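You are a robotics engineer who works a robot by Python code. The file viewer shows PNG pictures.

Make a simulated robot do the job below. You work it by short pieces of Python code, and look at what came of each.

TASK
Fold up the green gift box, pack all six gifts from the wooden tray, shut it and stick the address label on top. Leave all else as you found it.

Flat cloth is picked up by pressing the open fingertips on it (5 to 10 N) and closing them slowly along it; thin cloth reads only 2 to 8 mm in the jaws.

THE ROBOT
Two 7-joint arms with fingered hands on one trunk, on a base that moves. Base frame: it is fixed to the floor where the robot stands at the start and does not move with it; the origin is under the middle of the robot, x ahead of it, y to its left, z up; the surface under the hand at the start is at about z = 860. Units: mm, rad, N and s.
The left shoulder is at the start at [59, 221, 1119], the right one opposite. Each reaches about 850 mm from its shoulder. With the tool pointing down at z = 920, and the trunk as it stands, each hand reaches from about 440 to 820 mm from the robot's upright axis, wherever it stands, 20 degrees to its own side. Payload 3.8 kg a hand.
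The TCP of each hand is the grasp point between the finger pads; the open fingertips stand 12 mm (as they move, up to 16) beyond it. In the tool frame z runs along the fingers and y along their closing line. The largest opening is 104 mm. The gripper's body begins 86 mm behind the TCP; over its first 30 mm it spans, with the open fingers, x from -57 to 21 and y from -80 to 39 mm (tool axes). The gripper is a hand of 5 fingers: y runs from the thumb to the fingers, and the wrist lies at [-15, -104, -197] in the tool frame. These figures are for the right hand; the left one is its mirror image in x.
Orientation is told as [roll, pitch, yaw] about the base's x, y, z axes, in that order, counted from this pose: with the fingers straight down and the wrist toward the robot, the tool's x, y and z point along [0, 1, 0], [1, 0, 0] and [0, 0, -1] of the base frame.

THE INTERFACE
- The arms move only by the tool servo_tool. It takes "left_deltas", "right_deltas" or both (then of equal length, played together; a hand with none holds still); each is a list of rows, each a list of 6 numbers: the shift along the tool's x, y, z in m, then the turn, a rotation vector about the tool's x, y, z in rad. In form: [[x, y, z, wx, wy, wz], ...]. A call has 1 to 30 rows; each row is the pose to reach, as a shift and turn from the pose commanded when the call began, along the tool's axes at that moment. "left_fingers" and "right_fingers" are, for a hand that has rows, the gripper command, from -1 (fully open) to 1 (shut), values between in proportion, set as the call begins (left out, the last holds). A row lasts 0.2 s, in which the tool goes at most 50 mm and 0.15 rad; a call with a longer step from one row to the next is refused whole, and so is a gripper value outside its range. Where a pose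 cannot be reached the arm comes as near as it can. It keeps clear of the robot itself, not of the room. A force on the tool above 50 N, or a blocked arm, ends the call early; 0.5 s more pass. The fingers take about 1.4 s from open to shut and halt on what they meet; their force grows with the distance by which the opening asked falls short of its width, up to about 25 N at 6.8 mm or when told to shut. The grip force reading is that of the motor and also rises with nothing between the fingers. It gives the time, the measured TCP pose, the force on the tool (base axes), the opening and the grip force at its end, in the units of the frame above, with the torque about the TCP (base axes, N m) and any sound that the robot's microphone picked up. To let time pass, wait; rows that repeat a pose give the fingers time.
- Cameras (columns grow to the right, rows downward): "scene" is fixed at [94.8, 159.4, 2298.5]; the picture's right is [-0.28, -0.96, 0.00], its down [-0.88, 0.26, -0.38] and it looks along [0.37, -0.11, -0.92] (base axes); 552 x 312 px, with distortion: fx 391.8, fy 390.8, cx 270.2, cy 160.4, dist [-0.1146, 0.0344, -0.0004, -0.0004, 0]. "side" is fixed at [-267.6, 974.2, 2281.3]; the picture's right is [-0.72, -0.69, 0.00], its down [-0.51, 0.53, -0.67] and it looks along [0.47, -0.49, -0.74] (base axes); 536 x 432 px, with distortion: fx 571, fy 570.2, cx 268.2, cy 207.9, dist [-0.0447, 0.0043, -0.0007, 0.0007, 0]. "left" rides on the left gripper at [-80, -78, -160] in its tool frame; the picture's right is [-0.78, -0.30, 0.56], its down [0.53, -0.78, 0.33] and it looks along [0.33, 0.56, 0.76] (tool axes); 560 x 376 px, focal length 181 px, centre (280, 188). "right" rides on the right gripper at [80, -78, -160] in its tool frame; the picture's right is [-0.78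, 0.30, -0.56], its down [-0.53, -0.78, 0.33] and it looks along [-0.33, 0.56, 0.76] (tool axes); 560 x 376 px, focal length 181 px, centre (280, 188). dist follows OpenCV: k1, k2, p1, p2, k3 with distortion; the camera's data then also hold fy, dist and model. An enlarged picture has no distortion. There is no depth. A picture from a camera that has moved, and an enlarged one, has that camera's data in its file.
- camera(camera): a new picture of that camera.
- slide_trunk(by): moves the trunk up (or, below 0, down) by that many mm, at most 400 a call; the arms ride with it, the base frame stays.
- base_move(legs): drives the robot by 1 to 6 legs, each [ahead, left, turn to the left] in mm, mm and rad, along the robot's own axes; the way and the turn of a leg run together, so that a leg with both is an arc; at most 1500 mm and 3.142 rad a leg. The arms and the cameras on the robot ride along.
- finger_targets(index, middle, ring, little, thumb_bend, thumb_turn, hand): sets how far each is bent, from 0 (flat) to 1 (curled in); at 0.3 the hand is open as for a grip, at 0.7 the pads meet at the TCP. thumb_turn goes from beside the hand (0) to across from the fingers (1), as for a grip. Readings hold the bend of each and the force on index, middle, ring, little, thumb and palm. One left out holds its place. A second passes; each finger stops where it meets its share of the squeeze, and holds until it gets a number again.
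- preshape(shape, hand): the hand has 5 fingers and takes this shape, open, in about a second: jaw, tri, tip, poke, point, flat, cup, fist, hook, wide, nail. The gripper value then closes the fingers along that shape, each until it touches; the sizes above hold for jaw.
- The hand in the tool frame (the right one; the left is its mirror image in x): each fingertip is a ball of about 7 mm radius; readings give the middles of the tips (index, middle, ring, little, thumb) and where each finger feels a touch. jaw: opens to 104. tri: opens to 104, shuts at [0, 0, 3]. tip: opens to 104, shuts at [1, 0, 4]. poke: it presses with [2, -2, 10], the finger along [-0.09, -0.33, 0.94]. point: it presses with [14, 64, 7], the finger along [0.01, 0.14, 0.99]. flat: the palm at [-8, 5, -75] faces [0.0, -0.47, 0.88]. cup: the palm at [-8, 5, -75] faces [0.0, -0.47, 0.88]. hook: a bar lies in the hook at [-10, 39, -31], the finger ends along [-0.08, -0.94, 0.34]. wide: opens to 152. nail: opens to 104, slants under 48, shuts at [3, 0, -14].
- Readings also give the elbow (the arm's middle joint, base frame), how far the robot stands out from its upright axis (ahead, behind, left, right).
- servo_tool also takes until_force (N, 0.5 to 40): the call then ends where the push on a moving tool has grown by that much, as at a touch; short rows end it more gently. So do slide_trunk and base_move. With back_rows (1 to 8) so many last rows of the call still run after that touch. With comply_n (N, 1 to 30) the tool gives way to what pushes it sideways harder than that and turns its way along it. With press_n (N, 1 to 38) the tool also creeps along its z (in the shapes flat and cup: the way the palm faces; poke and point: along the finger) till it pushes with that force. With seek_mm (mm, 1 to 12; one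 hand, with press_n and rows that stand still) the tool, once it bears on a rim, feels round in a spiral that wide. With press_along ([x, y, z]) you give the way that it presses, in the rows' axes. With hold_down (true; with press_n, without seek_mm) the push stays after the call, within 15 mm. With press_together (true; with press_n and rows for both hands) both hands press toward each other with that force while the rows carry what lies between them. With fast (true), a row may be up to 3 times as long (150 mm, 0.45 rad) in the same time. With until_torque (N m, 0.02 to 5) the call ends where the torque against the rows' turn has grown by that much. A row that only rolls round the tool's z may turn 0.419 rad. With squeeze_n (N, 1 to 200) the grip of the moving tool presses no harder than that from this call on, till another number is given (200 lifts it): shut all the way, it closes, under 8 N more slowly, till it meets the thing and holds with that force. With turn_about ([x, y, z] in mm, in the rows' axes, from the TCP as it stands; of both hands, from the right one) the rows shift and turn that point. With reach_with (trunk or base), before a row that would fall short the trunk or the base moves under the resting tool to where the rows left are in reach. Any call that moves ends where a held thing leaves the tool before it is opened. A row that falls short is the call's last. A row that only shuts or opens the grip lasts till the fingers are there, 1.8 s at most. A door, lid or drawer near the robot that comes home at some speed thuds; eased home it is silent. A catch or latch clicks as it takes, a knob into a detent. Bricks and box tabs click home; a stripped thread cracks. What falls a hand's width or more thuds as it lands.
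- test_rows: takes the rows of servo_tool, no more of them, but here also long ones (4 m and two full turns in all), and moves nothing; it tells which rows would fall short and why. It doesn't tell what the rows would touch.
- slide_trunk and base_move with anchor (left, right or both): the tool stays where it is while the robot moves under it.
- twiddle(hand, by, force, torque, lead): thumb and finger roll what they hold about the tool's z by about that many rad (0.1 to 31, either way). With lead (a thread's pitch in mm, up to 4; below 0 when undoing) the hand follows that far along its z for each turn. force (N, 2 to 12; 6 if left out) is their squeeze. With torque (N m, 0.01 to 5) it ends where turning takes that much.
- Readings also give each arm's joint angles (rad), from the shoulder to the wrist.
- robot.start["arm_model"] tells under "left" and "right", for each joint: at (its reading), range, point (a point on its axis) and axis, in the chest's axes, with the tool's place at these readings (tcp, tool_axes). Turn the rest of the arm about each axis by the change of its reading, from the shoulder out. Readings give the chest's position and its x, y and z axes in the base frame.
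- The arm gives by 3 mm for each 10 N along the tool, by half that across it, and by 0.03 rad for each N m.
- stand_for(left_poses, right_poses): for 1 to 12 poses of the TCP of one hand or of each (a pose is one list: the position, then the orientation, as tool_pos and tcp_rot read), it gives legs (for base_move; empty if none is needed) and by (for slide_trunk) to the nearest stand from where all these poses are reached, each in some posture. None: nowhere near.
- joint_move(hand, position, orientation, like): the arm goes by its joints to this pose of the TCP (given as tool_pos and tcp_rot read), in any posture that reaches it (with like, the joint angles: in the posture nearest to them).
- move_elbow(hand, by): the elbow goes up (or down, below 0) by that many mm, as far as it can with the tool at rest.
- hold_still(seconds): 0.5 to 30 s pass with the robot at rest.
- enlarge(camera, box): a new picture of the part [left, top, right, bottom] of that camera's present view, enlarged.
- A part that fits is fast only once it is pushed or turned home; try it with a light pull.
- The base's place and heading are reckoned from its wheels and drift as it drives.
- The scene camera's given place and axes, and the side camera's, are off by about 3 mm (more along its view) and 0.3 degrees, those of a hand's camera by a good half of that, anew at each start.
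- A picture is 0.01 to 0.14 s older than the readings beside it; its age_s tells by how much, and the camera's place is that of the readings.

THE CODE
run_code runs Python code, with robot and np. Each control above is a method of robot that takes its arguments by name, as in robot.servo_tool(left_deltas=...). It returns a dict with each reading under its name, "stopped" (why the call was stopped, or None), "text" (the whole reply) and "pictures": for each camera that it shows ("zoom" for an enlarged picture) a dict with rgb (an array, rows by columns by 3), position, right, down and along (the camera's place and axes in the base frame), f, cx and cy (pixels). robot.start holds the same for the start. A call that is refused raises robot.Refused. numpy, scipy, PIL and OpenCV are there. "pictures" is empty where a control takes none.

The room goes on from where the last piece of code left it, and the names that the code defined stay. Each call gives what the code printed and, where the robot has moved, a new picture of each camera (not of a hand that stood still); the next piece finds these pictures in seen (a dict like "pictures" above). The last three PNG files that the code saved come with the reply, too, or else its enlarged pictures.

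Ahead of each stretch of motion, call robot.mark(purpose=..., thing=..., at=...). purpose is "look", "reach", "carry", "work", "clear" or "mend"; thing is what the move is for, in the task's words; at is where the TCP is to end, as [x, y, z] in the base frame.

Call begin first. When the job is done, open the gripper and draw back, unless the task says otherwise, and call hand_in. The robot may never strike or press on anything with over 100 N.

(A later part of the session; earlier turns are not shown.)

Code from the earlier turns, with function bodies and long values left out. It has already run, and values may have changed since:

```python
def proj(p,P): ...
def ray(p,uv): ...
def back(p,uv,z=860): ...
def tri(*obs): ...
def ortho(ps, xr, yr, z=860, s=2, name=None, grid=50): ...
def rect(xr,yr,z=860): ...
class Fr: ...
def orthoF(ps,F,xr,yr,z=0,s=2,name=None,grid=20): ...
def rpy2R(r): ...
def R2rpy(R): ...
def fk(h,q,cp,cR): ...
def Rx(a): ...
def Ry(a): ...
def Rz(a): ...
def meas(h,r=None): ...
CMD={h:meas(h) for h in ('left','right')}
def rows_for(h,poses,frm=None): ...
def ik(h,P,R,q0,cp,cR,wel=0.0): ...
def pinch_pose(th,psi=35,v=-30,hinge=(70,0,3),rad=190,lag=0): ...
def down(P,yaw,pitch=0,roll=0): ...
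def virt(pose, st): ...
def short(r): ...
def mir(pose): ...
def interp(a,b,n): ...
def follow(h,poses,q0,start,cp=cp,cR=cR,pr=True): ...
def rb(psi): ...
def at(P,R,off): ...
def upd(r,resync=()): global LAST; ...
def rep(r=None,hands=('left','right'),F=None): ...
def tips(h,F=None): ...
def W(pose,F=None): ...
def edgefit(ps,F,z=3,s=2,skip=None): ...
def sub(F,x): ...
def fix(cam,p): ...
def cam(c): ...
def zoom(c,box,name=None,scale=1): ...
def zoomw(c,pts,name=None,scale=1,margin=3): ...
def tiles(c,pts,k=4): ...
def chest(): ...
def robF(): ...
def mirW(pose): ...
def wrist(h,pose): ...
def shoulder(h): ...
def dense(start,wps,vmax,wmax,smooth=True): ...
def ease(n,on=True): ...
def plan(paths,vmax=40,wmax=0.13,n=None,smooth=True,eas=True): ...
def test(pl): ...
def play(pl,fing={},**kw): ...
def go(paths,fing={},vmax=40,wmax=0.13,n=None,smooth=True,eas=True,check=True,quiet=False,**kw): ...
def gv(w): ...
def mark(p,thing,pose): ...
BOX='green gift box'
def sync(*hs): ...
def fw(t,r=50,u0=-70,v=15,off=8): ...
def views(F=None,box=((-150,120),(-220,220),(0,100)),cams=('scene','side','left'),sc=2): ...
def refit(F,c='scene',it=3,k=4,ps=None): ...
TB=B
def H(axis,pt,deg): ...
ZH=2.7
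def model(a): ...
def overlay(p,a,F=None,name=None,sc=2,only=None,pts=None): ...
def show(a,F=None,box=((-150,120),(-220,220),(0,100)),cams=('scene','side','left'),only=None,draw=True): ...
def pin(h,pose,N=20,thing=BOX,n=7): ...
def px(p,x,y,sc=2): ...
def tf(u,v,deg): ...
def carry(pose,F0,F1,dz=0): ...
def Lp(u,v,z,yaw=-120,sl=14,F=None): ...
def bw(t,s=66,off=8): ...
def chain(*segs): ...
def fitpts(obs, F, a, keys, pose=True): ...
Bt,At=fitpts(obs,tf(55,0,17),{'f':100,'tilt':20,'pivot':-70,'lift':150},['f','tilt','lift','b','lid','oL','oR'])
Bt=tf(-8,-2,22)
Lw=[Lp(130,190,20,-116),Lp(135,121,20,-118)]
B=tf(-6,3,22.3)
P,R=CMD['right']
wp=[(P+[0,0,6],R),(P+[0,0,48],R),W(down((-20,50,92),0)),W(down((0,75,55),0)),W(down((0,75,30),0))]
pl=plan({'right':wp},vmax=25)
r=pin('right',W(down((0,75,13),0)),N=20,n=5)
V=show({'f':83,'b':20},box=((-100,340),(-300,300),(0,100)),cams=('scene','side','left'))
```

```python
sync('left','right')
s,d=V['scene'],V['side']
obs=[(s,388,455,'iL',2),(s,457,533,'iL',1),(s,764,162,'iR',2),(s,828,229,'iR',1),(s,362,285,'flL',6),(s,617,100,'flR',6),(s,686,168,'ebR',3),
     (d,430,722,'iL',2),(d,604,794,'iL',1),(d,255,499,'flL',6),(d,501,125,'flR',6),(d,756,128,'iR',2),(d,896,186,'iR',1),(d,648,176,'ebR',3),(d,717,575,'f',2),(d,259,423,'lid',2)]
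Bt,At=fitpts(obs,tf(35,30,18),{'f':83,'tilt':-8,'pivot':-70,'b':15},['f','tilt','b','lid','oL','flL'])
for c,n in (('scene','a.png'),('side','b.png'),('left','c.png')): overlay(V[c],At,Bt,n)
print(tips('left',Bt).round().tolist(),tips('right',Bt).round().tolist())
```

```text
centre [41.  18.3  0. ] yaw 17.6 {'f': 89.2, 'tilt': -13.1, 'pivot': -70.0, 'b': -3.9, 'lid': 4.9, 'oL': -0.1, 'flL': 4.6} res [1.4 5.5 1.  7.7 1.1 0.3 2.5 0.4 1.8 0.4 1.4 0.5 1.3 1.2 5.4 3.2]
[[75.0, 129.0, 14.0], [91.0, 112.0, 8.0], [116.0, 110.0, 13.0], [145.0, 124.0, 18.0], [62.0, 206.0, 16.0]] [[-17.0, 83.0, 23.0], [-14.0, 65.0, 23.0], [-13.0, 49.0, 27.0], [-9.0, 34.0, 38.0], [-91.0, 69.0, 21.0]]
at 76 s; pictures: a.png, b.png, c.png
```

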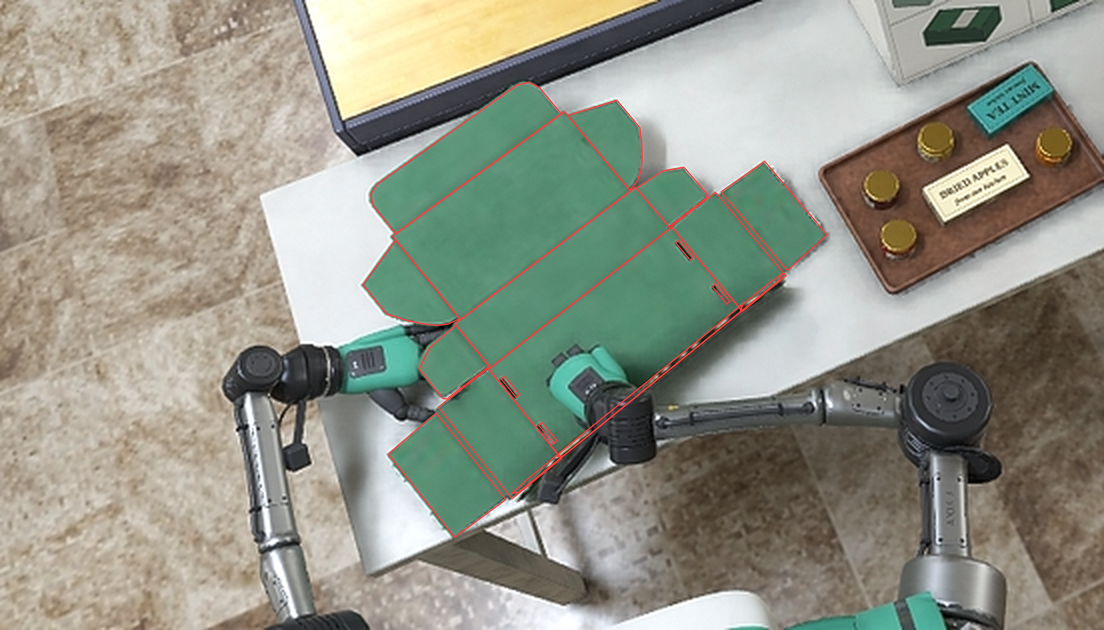

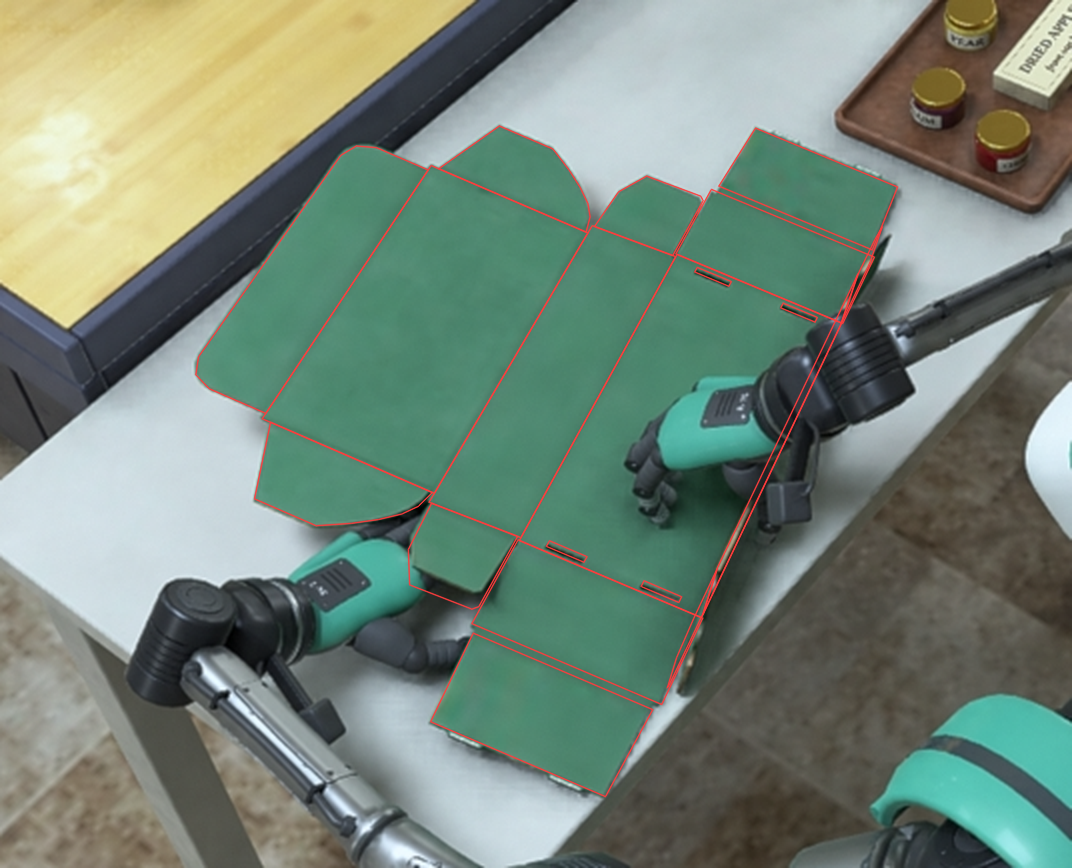

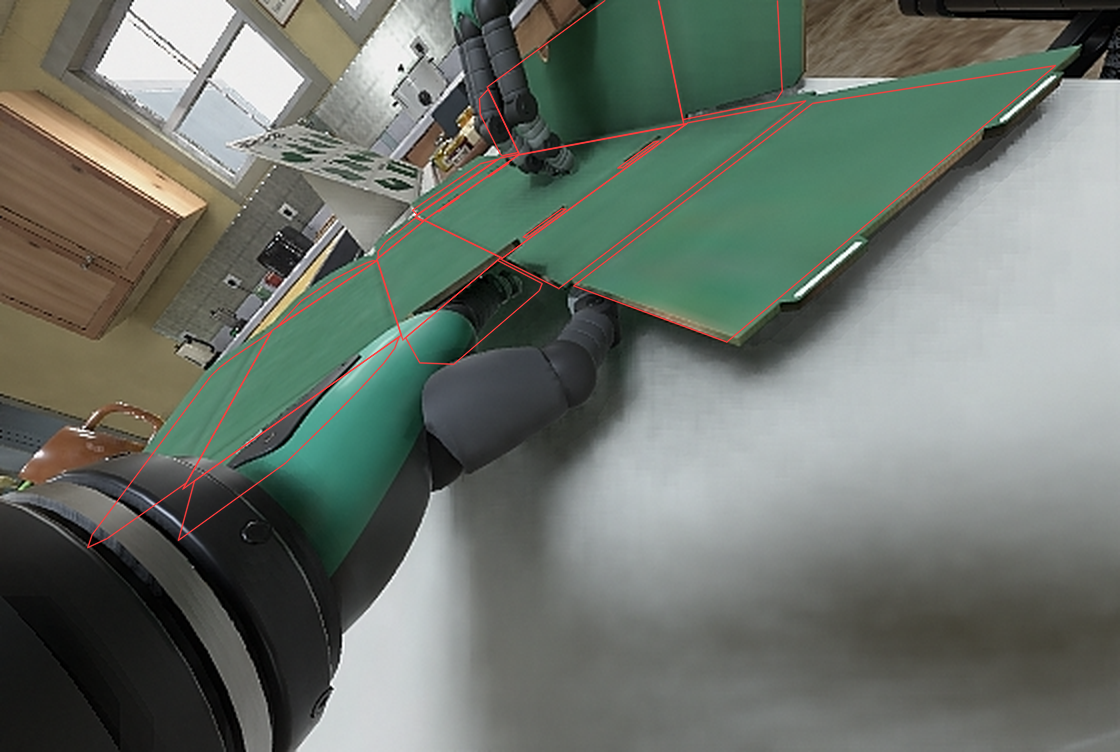

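```python
B=Bt
P,R=CMD['right']; R=W(down((0,0,0),3))[1]
wp=[(P+B.R@np.array([-12,0,7]),R),(P+B.R@np.array([-50,-3,5]),R),(P+B.R@np.array([-107,-3,3]),R)]
PL,RL=CMD['left']
mark('mend',BOX,wp[-1])
r=go({'right':wp,'left':[(PL+[0,0,4],RL)]},vmax=14)
B=sub(B,(-60,0,0))
V=show(At,box=((-100,340),(-300,300),(0,100)),cams=('scene','side','left'))
print(tips('left').round().tolist(),tips('right').round().tolist())
```

```text
t=79.1 stopped=None | left joints allow a turn about the tool's z of: [0.349, -4.189] | right joints allow a turn about the tool's z of: [1.92, -4.014]
  right box [-161.7   72.8   29.6] err [-1.6  2.5  1.2] 0.5 F [0.2 0.4 0. ] w 62.1 ff [0.1, 0.0, 0.0, 0.0, 0.1, 0.1] q [ 1.39  0.59 -1.37  2.28  0.76 -1.48  1.12]
  left box [118.4 205.4 -27. ] err [-1.  -0.3  2.3] 0.2 F [-0.1  0.4  0.2] w 62.4 ff [0.0, 0.1, 0.4, 0.0, 0.0, 0.1] q [ 1.14  0.64 -0.63  0.87  1.75 -1.61 -1.52]
[[134.0, 129.0, 20.0], [151.0, 111.0, 16.0], [174.0, 110.0, 20.0], [204.0, 124.0, 24.0], [121.0, 206.0, 22.0]] [[-64.0, 81.0, 26.0], [-63.0, 63.0, 25.0], [-63.0, 48.0, 30.0], [-59.0, 32.0, 41.0], [-140.0, 70.0, 27.0]]
at 79 s; pictures: scene, right, left, side, a.png, b.png, c.png
```

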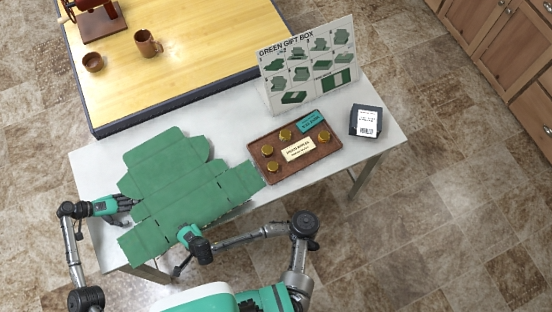

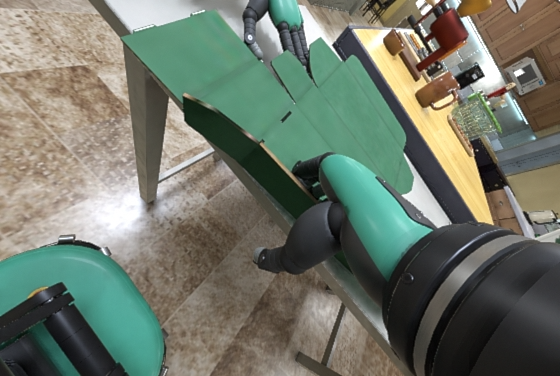

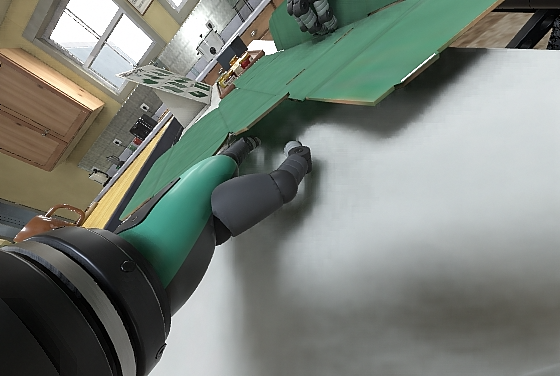

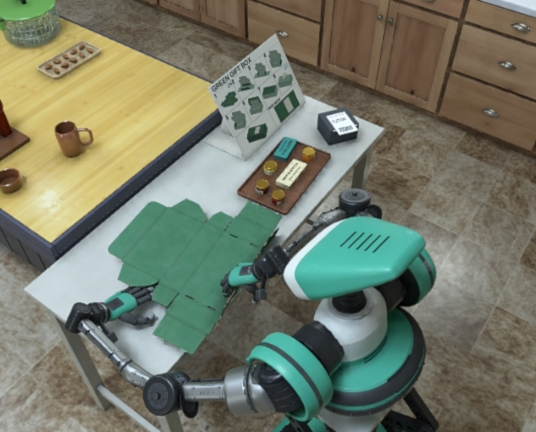

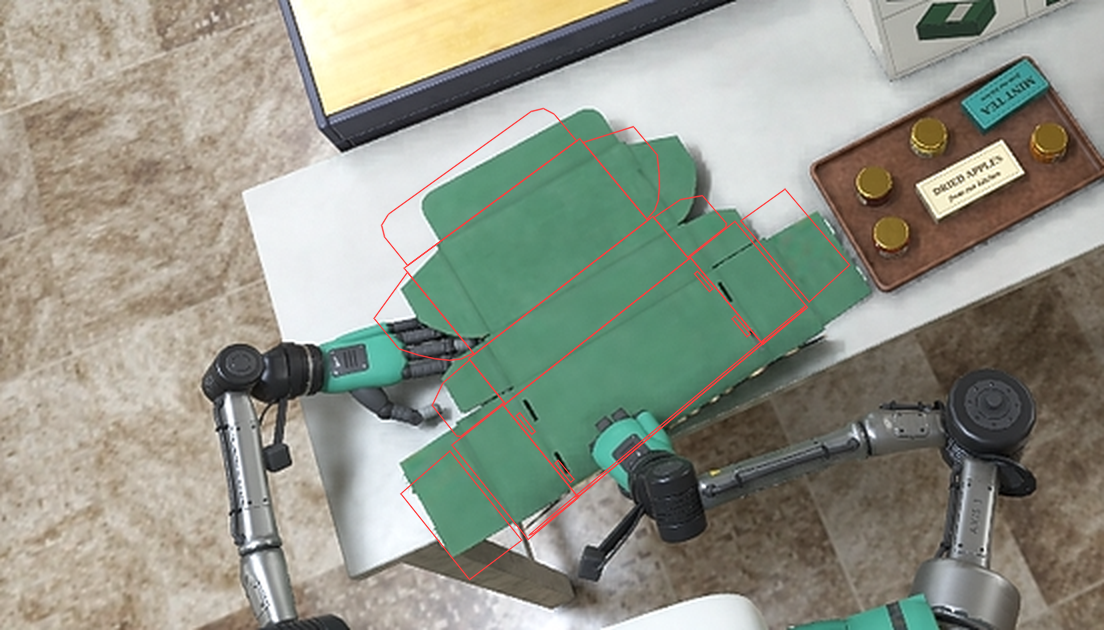

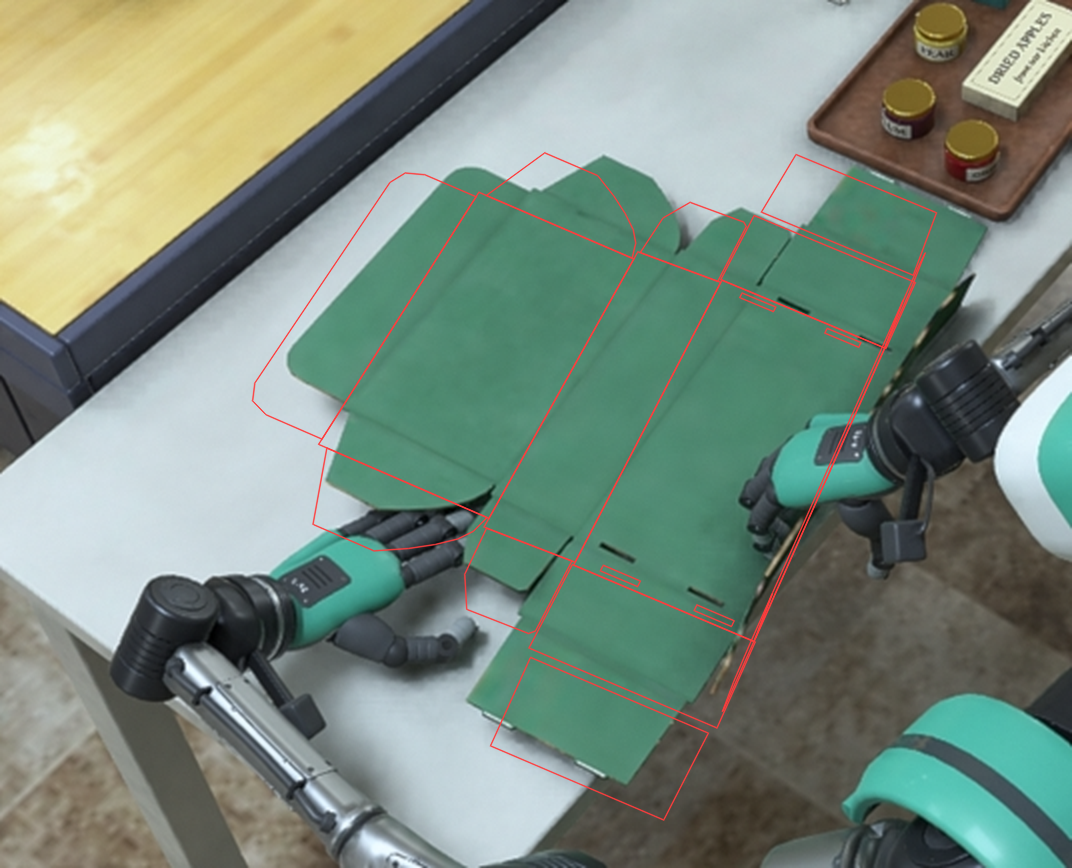

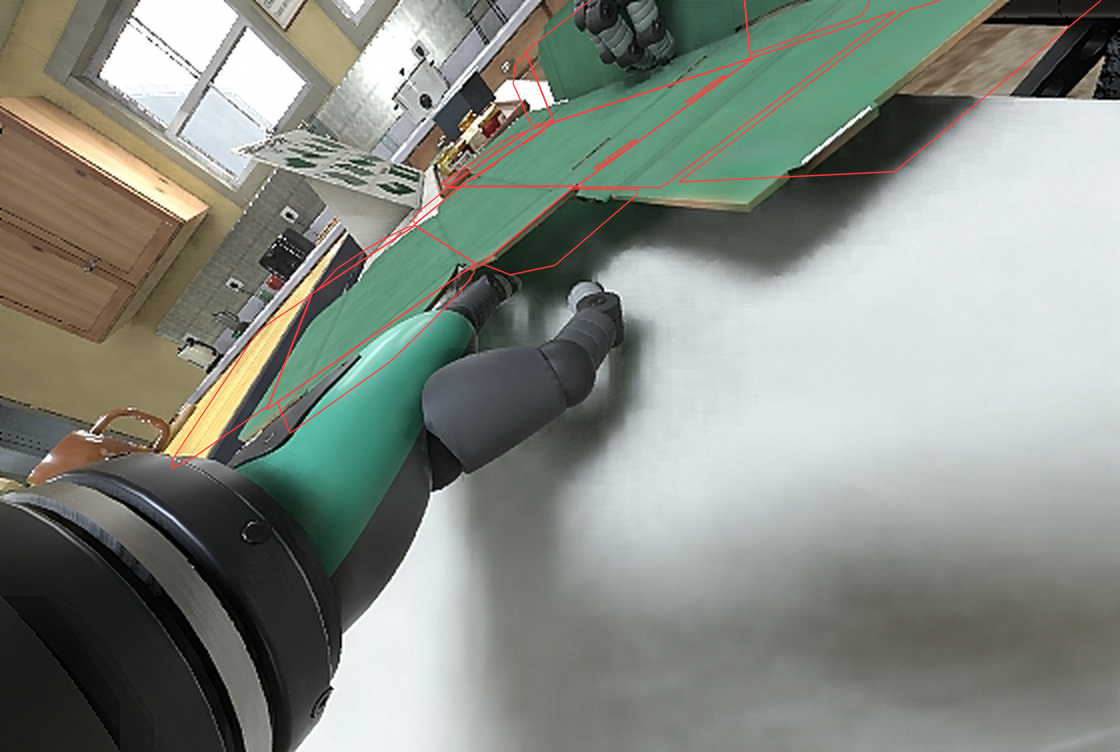

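```python
s,d=V['scene'],V['side']
obs=[(s,401,466,'iL',2),(s,455,556,'iL',1),(s,819,212,'iR',2),(s,869,291,'iR',1),(s,401,288,'flL',6),(s,677,135,'flR',6),(s,737,209,'ebR',3),
     (d,467,701,'iL',2),(d,625,783,'iL',1),(d,326,479,'flL',6),(d,604,156,'flR',6),(d,856,165,'iR',2),(d,987,224,'iR',1),(d,742,208,'ebR',3),(d,341,410,'lid',2)]
Bt,At=fitpts(obs,tf(-10,-20,8),{'f':85,'tilt':-8,'pivot':-70,'b':0},['tilt','b','lid','oL','flL'])
for c,n in (('scene','a.png'),('left','c.png')): overlay(V[c],At,Bt,n)
print(tips('left',Bt).round().tolist(),tips('right',Bt).round().tolist())
print(TB.l(Bt.w(model(At)['iR'])).round())
```

```text
centre [-21.9 -11.7   0. ] yaw 10.0 {'f': 85.0, 'tilt': -6.7, 'pivot': -70.0, 'b': -2.2, 'lid': 6.4, 'oL': 8.8, 'flL': 17.5} res [5.6 1.4 2.  4.9 3.2 1.3 1.7 1.  1.9 1.4 4.3 2.3 2.9 0.9 4.2]
[[123.0, 156.0, 20.0], [142.0, 140.0, 16.0], [166.0, 143.0, 20.0], [194.0, 161.0, 24.0], [100.0, 231.0, 22.0]] [[-66.0, 83.0, 26.0], [-63.0, 65.0, 25.0], [-61.0, 50.0, 30.0], [-55.0, 35.0, 41.0], [-140.0, 62.0, 27.0]]
[[ -50. -239.    3.]
 [ -34. -307.    3.]
 [  90. -285.   18.]
 [  81. -215.   19.]]
at 79 s; pictures: a.png, c.png
```

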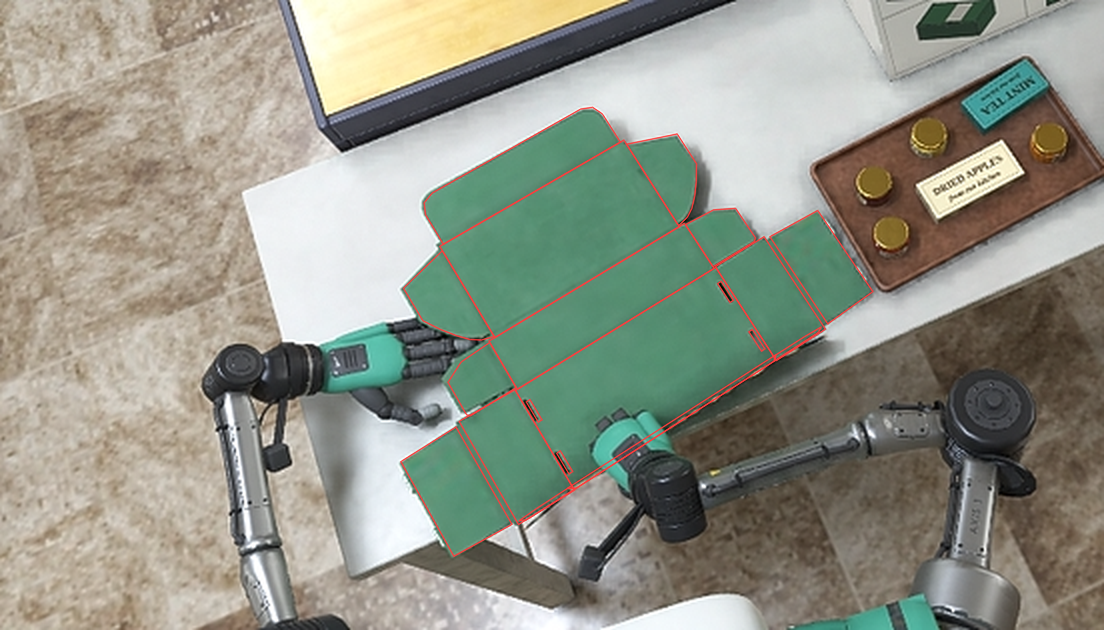

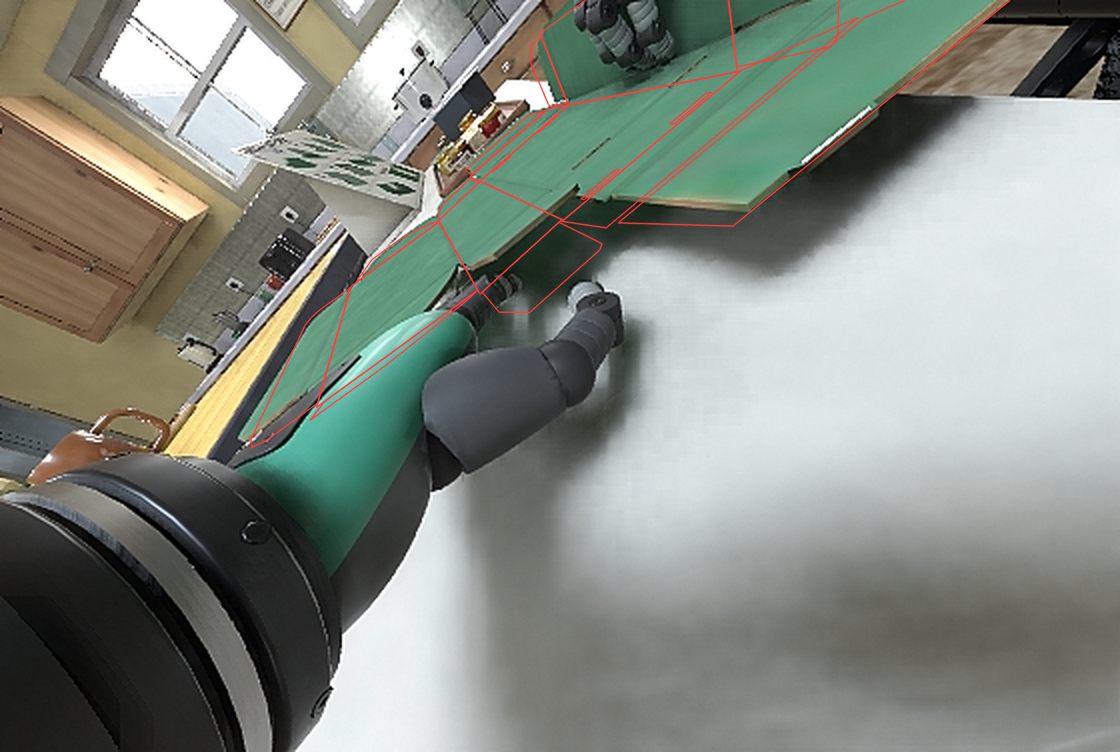

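```python
B=Bt
wp=[W(down((-73,45,54),10,4))]
mark('mend',BOX,wp[-1])
pl=plan({'right':wp},vmax=14); pl['right']+= [pl['right'][-1]]*3
r=play(pl,{'right':1}); rep(r,('right',))
wp=[W(down((-73,50,90),28,4)),W(down((-78,58,190),36,4))]
mark('mend',BOX,wp[-1])
r=go({'right':wp},vmax=18,wmax=0.08)
B=tf(-12,5,20)
V=show({'f':72,'tilt':21,'pivot':-70,'lift':135,'b':5,'lid':-4},box=((-100,340),(-300,300),(0,150)),cams=('scene','side','left'))
```

```text
t=81.2 stopped=None | right joints allow a turn about the tool's z of: [1.92, -3.84]
  right box [-72.8  47.6  54.6] err [0.2 2.6 0.6] 1.0 F [-0.4  0.1  0.1] w 4.6 ff [0.2, 0.0, 0.0, 0.0, 0.2, 0.1] q [ 1.42  0.64 -1.31  2.25  0.79 -1.43  1.06]
t=84.4 stopped=None | right joints allow a turn about the tool's z of: [3.142, -3.142]
  right box [-74.3  61.  190.4] err [3.7 3.  0.4] 0.9 F [ 0.1 -0.6 -0.2] w 0.0 ff [16.2, 3.4, 0.1, 0.1, 19.5, 0.0] q [ 1.65  0.62 -1.09  2.1   1.37 -1.37  0.52]
at 84 s; pictures: scene, right, side, a.png, b.png, c.png
```

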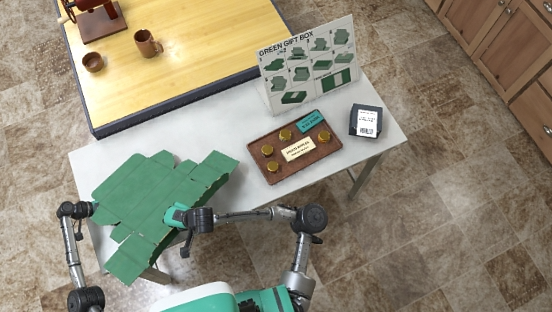

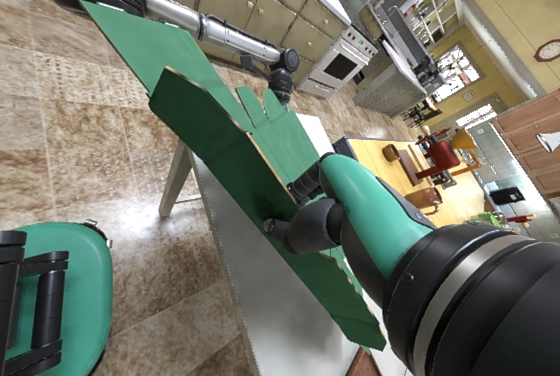

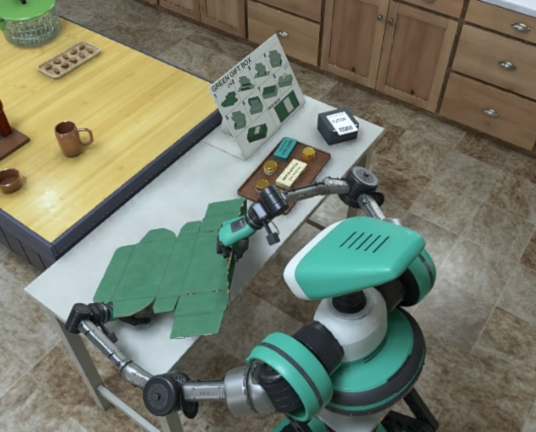

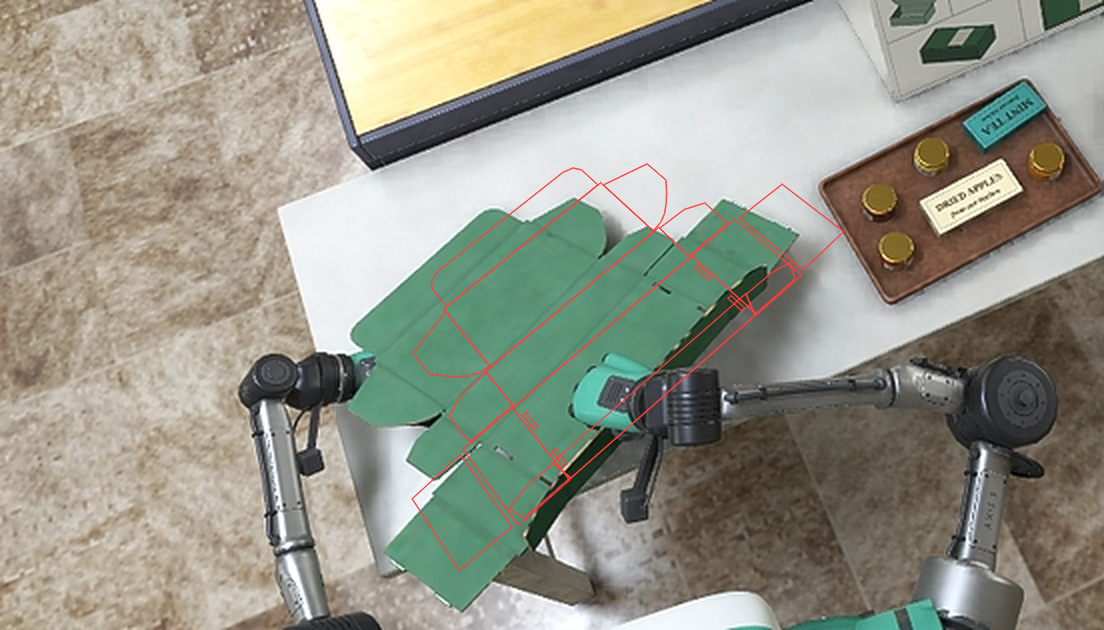

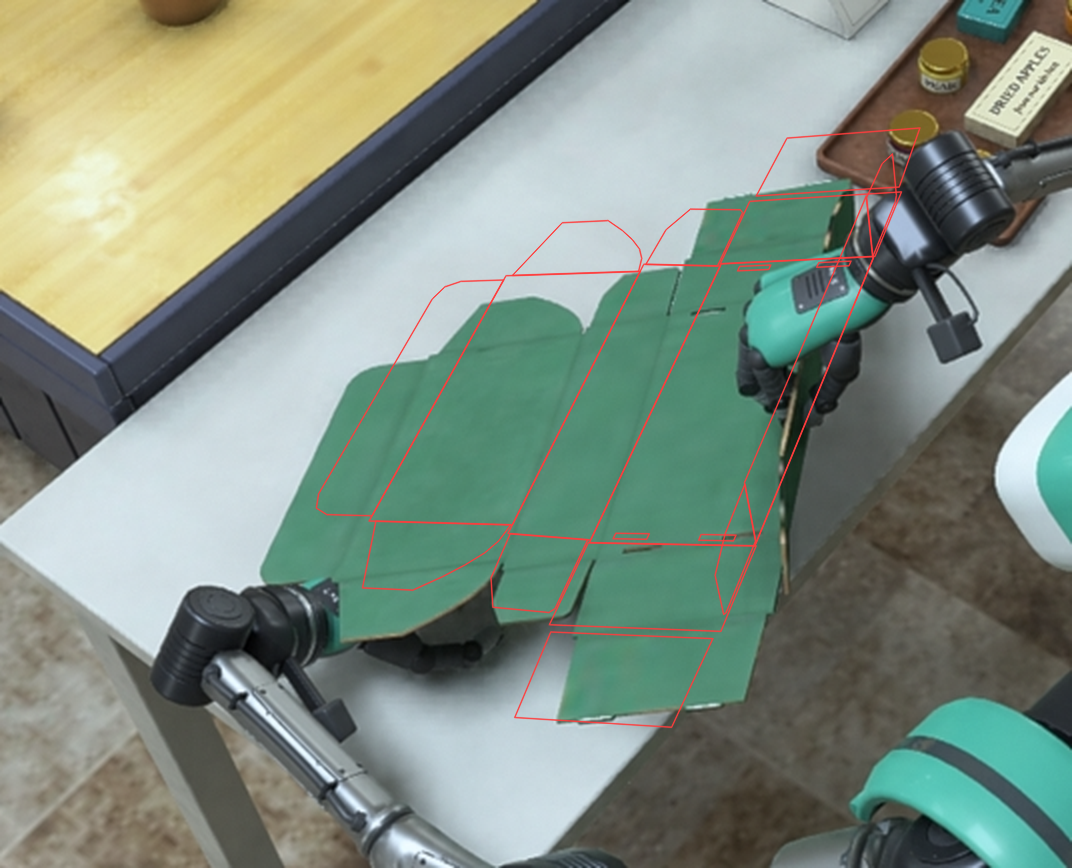

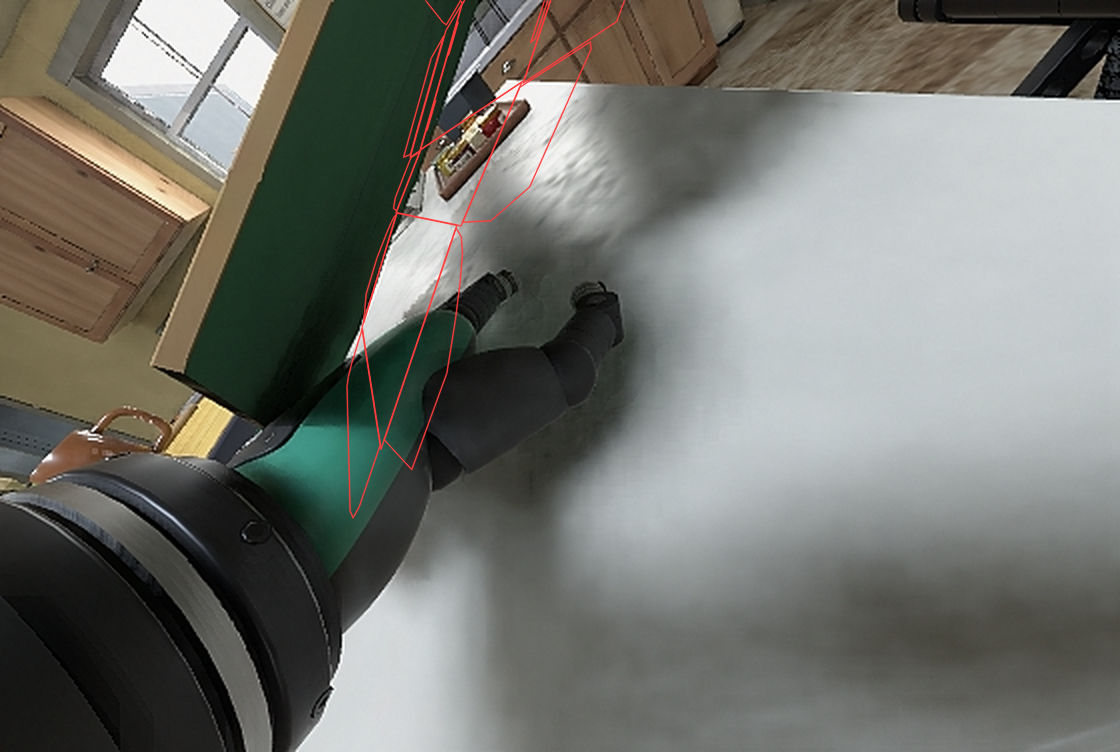

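```python
_model0=model
def model(a):
    M=_model0(a)
    if a.get('roll',0):
        c=np.array([-70,0,ZH+a.get('lift',0)]); Rr=Rx(a['roll'])
        M={k:(v-c)@Rr.T+c for k,v in M.items()}
    return M
s,d=V['scene'],V['side']
obs=[(s,386,550,'iL',2),(s,461,611,'iL',1),(s,724,200,'iR',2),(s,799,228,'iR',1),(s,348,407,'flL',6),(s,574,198,'flR',6),(s,641,228,'ebR',3),(s,406,461,'ebL',3),(s,563,474,'f',2),
     (d,558,721,'iL',2),(d,745,702,'iL',1),(d,343,640,'flL',6),(d,482,304,'flR',6),(d,707,203,'iR',2),(d,851,180,'iR',1),(d,623,275,'ebR',3),(d,780,485,'f',2),(d,430,358,'lid',1),(d,496,622,'ebL',3)]
Bt,At=fitpts(obs,tf(-20,30,30),{'f':75,'tilt':20,'pivot':-70,'lift':130,'b':0,'roll':8},['f','tilt','lift','roll','b','lid','oL','flL','oR'])
for c,n in (('scene','a.png'),('side','b.png')): overlay(V[c],At,Bt,n)
print(tips('left',Bt).round().tolist(),tips('right',Bt).round().tolist()); M=model(At); print(M['f'].round(),M['tuck'].round(),M['flL'].round())
```

```text
centre [-30.3  33.1   0. ] yaw 31.0 {'f': 79.4, 'tilt': 14.8, 'pivot': -70.0, 'lift': 138.9, 'b': 13.7, 'roll': 13.4, 'lid': -16.4, 'oL': 0.9, 'flL': -5.6, 'oR': 6.6} res [ 3.8  1.9  2.5  8.4  1.3  0.7  8.6  1.5  2.1  1.4  0.4  0.9  0.4  0.3
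  0.8  0.6 17.1  2.   2.8]
[[155.0, 60.0, 20.0], [167.0, 38.0, 16.0], [191.0, 32.0, 19.0], [223.0, 38.0, 24.0], [160.0, 137.0, 22.0]] [[-60.0, 49.0, 186.0], [-57.0, 32.0, 189.0], [-56.0, 14.0, 190.0], [-51.0, -1.0, 202.0], [-71.0, 39.0, 189.0]]
[[ -70. -134.  110.]
 [ -65. -151.  178.]
 [ -65.  118.  243.]
 [ -70.  134.  174.]] [[ 265. -103.   37.]
 [ 307. -100.   24.]
 [ 320.  -94.   21.]
 [ 326.  -80.   23.]
 [ 326.  125.   71.]
 [ 320.  138.   76.]
 [ 307.  143.   82.]
 [ 265.  140.   95.]] [[138. 135. 135.]
 [141. 150. 136.]
 [147. 162. 136.]
 [158. 174. 134.]
 [172. 186. 131.]
 [191. 200. 127.]
 [236. 204. 113.]
 [258. 144.  98.]]
at 84 s; pictures: a.png, b.png
```

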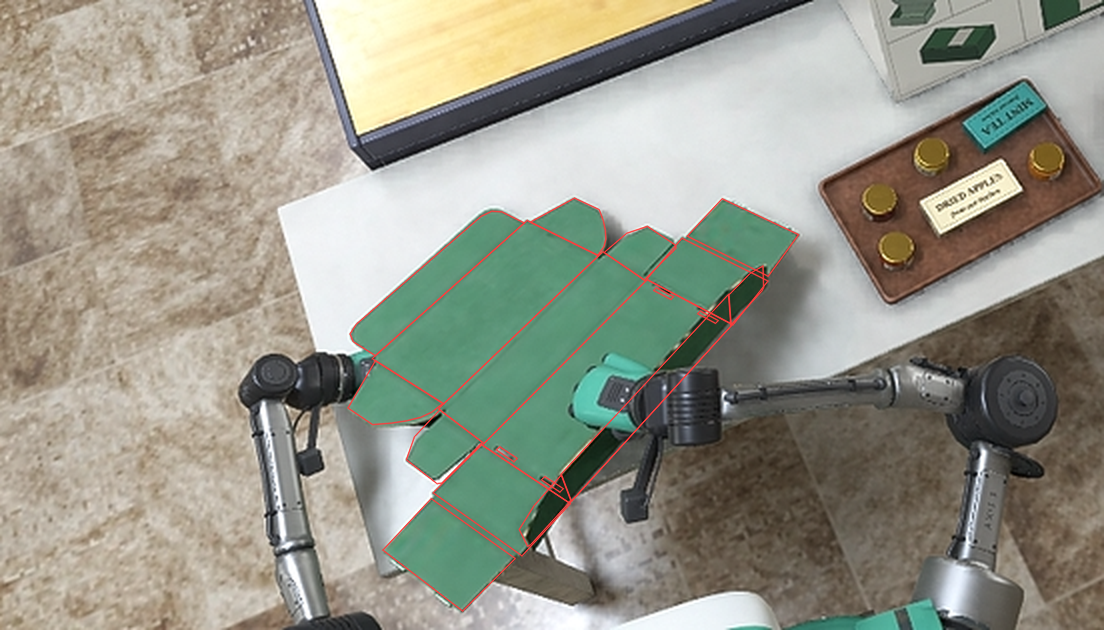

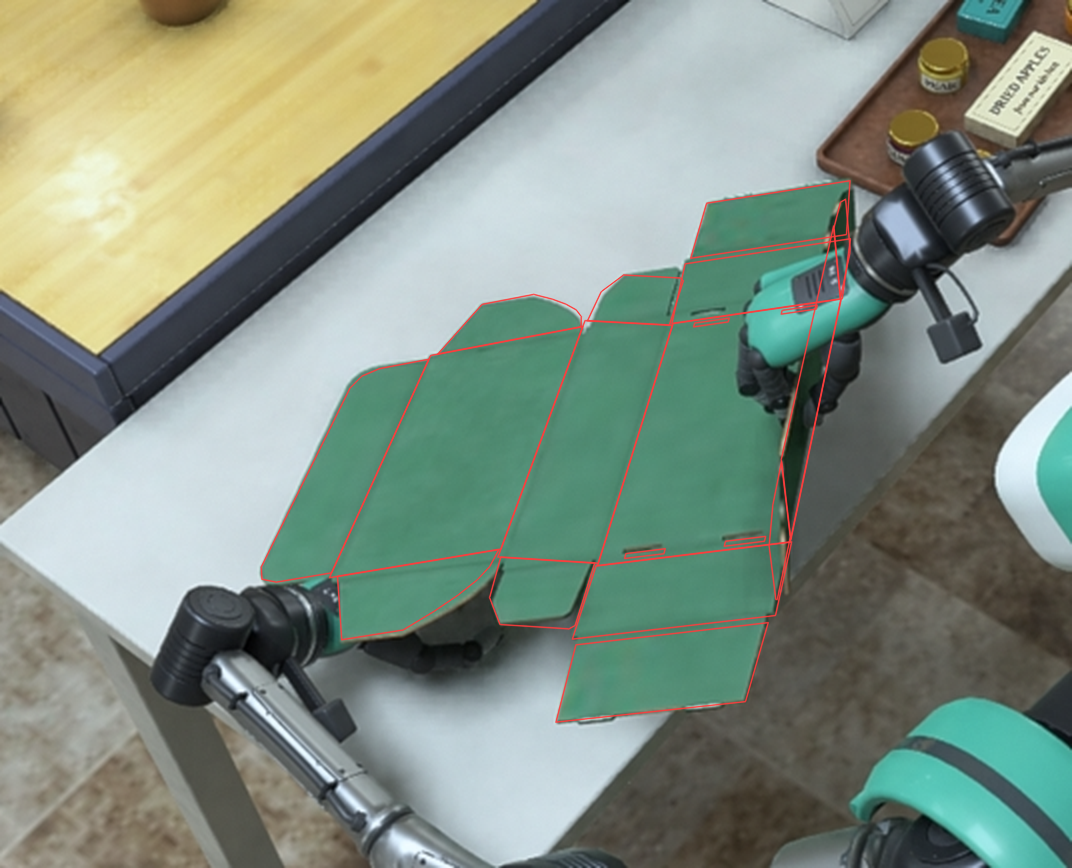

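```python
B=tf(6,25,30); B2=B
Rw=[W(down((-76,42,165),4,4)),W(down((-76,42,100),0,4)),W(down((-76,42,50),0,4))]
Lw=[Lp(137,118,21,-120)]
mark('mend',BOX,Rw[-1])
pl=chain(({'left':Lw,'right':Rw[:1]},dict(vmax=12,wmax=0.06,eas=False)),({'left':Lw,'right':Rw[1:]},dict(vmax=18)))
assert test(pl); r=play(pl); rep(r)
At={'f':85,'tilt':-11,'pivot':-70}
V=show(At,box=((-100,340),(-300,300),(0,100)),cams=('scene','side','left'))
print(tips('left').round().tolist(),tips('right').round().tolist())
```

```text
t=88.0 stopped=None | left joints allow a turn about the tool's z of: [0.698, -4.538] | right joints allow a turn about the tool's z of: [2.269, -3.665]
  left box [189.3 188.1 -26.8] err [-1.4  0.2 -0.1] 0.2 F [-0.4  0.5  0. ] w 62.3 ff [0.1, 0.0, 0.6, 0.0, 0.1, 0.0] q [ 1.01  0.77 -0.55  1.04  1.8  -1.55 -1.44]
  right box [-74.9  43.3  49.7] err [ 1.1  1.3 -0.3] 0.7 F [1.6 0.6 1.2] w 0.0 ff [13.4, 4.8, 4.2, 0.0, 21.8, 0.1] q [ 1.44  0.67 -1.33  2.16  0.89 -1.25  0.83]
[[135.0, 118.0, 21.0], [150.0, 98.0, 17.0], [174.0, 95.0, 21.0], [205.0, 105.0, 25.0], [132.0, 196.0, 22.0]] [[-71.0, 50.0, 46.0], [-72.0, 34.0, 49.0], [-76.0, 15.0, 51.0], [-73.0, -0.0, 62.0], [-85.0, 44.0, 46.0]]
at 88 s; pictures: scene, right, left, side, a.png, b.png, c.png
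```

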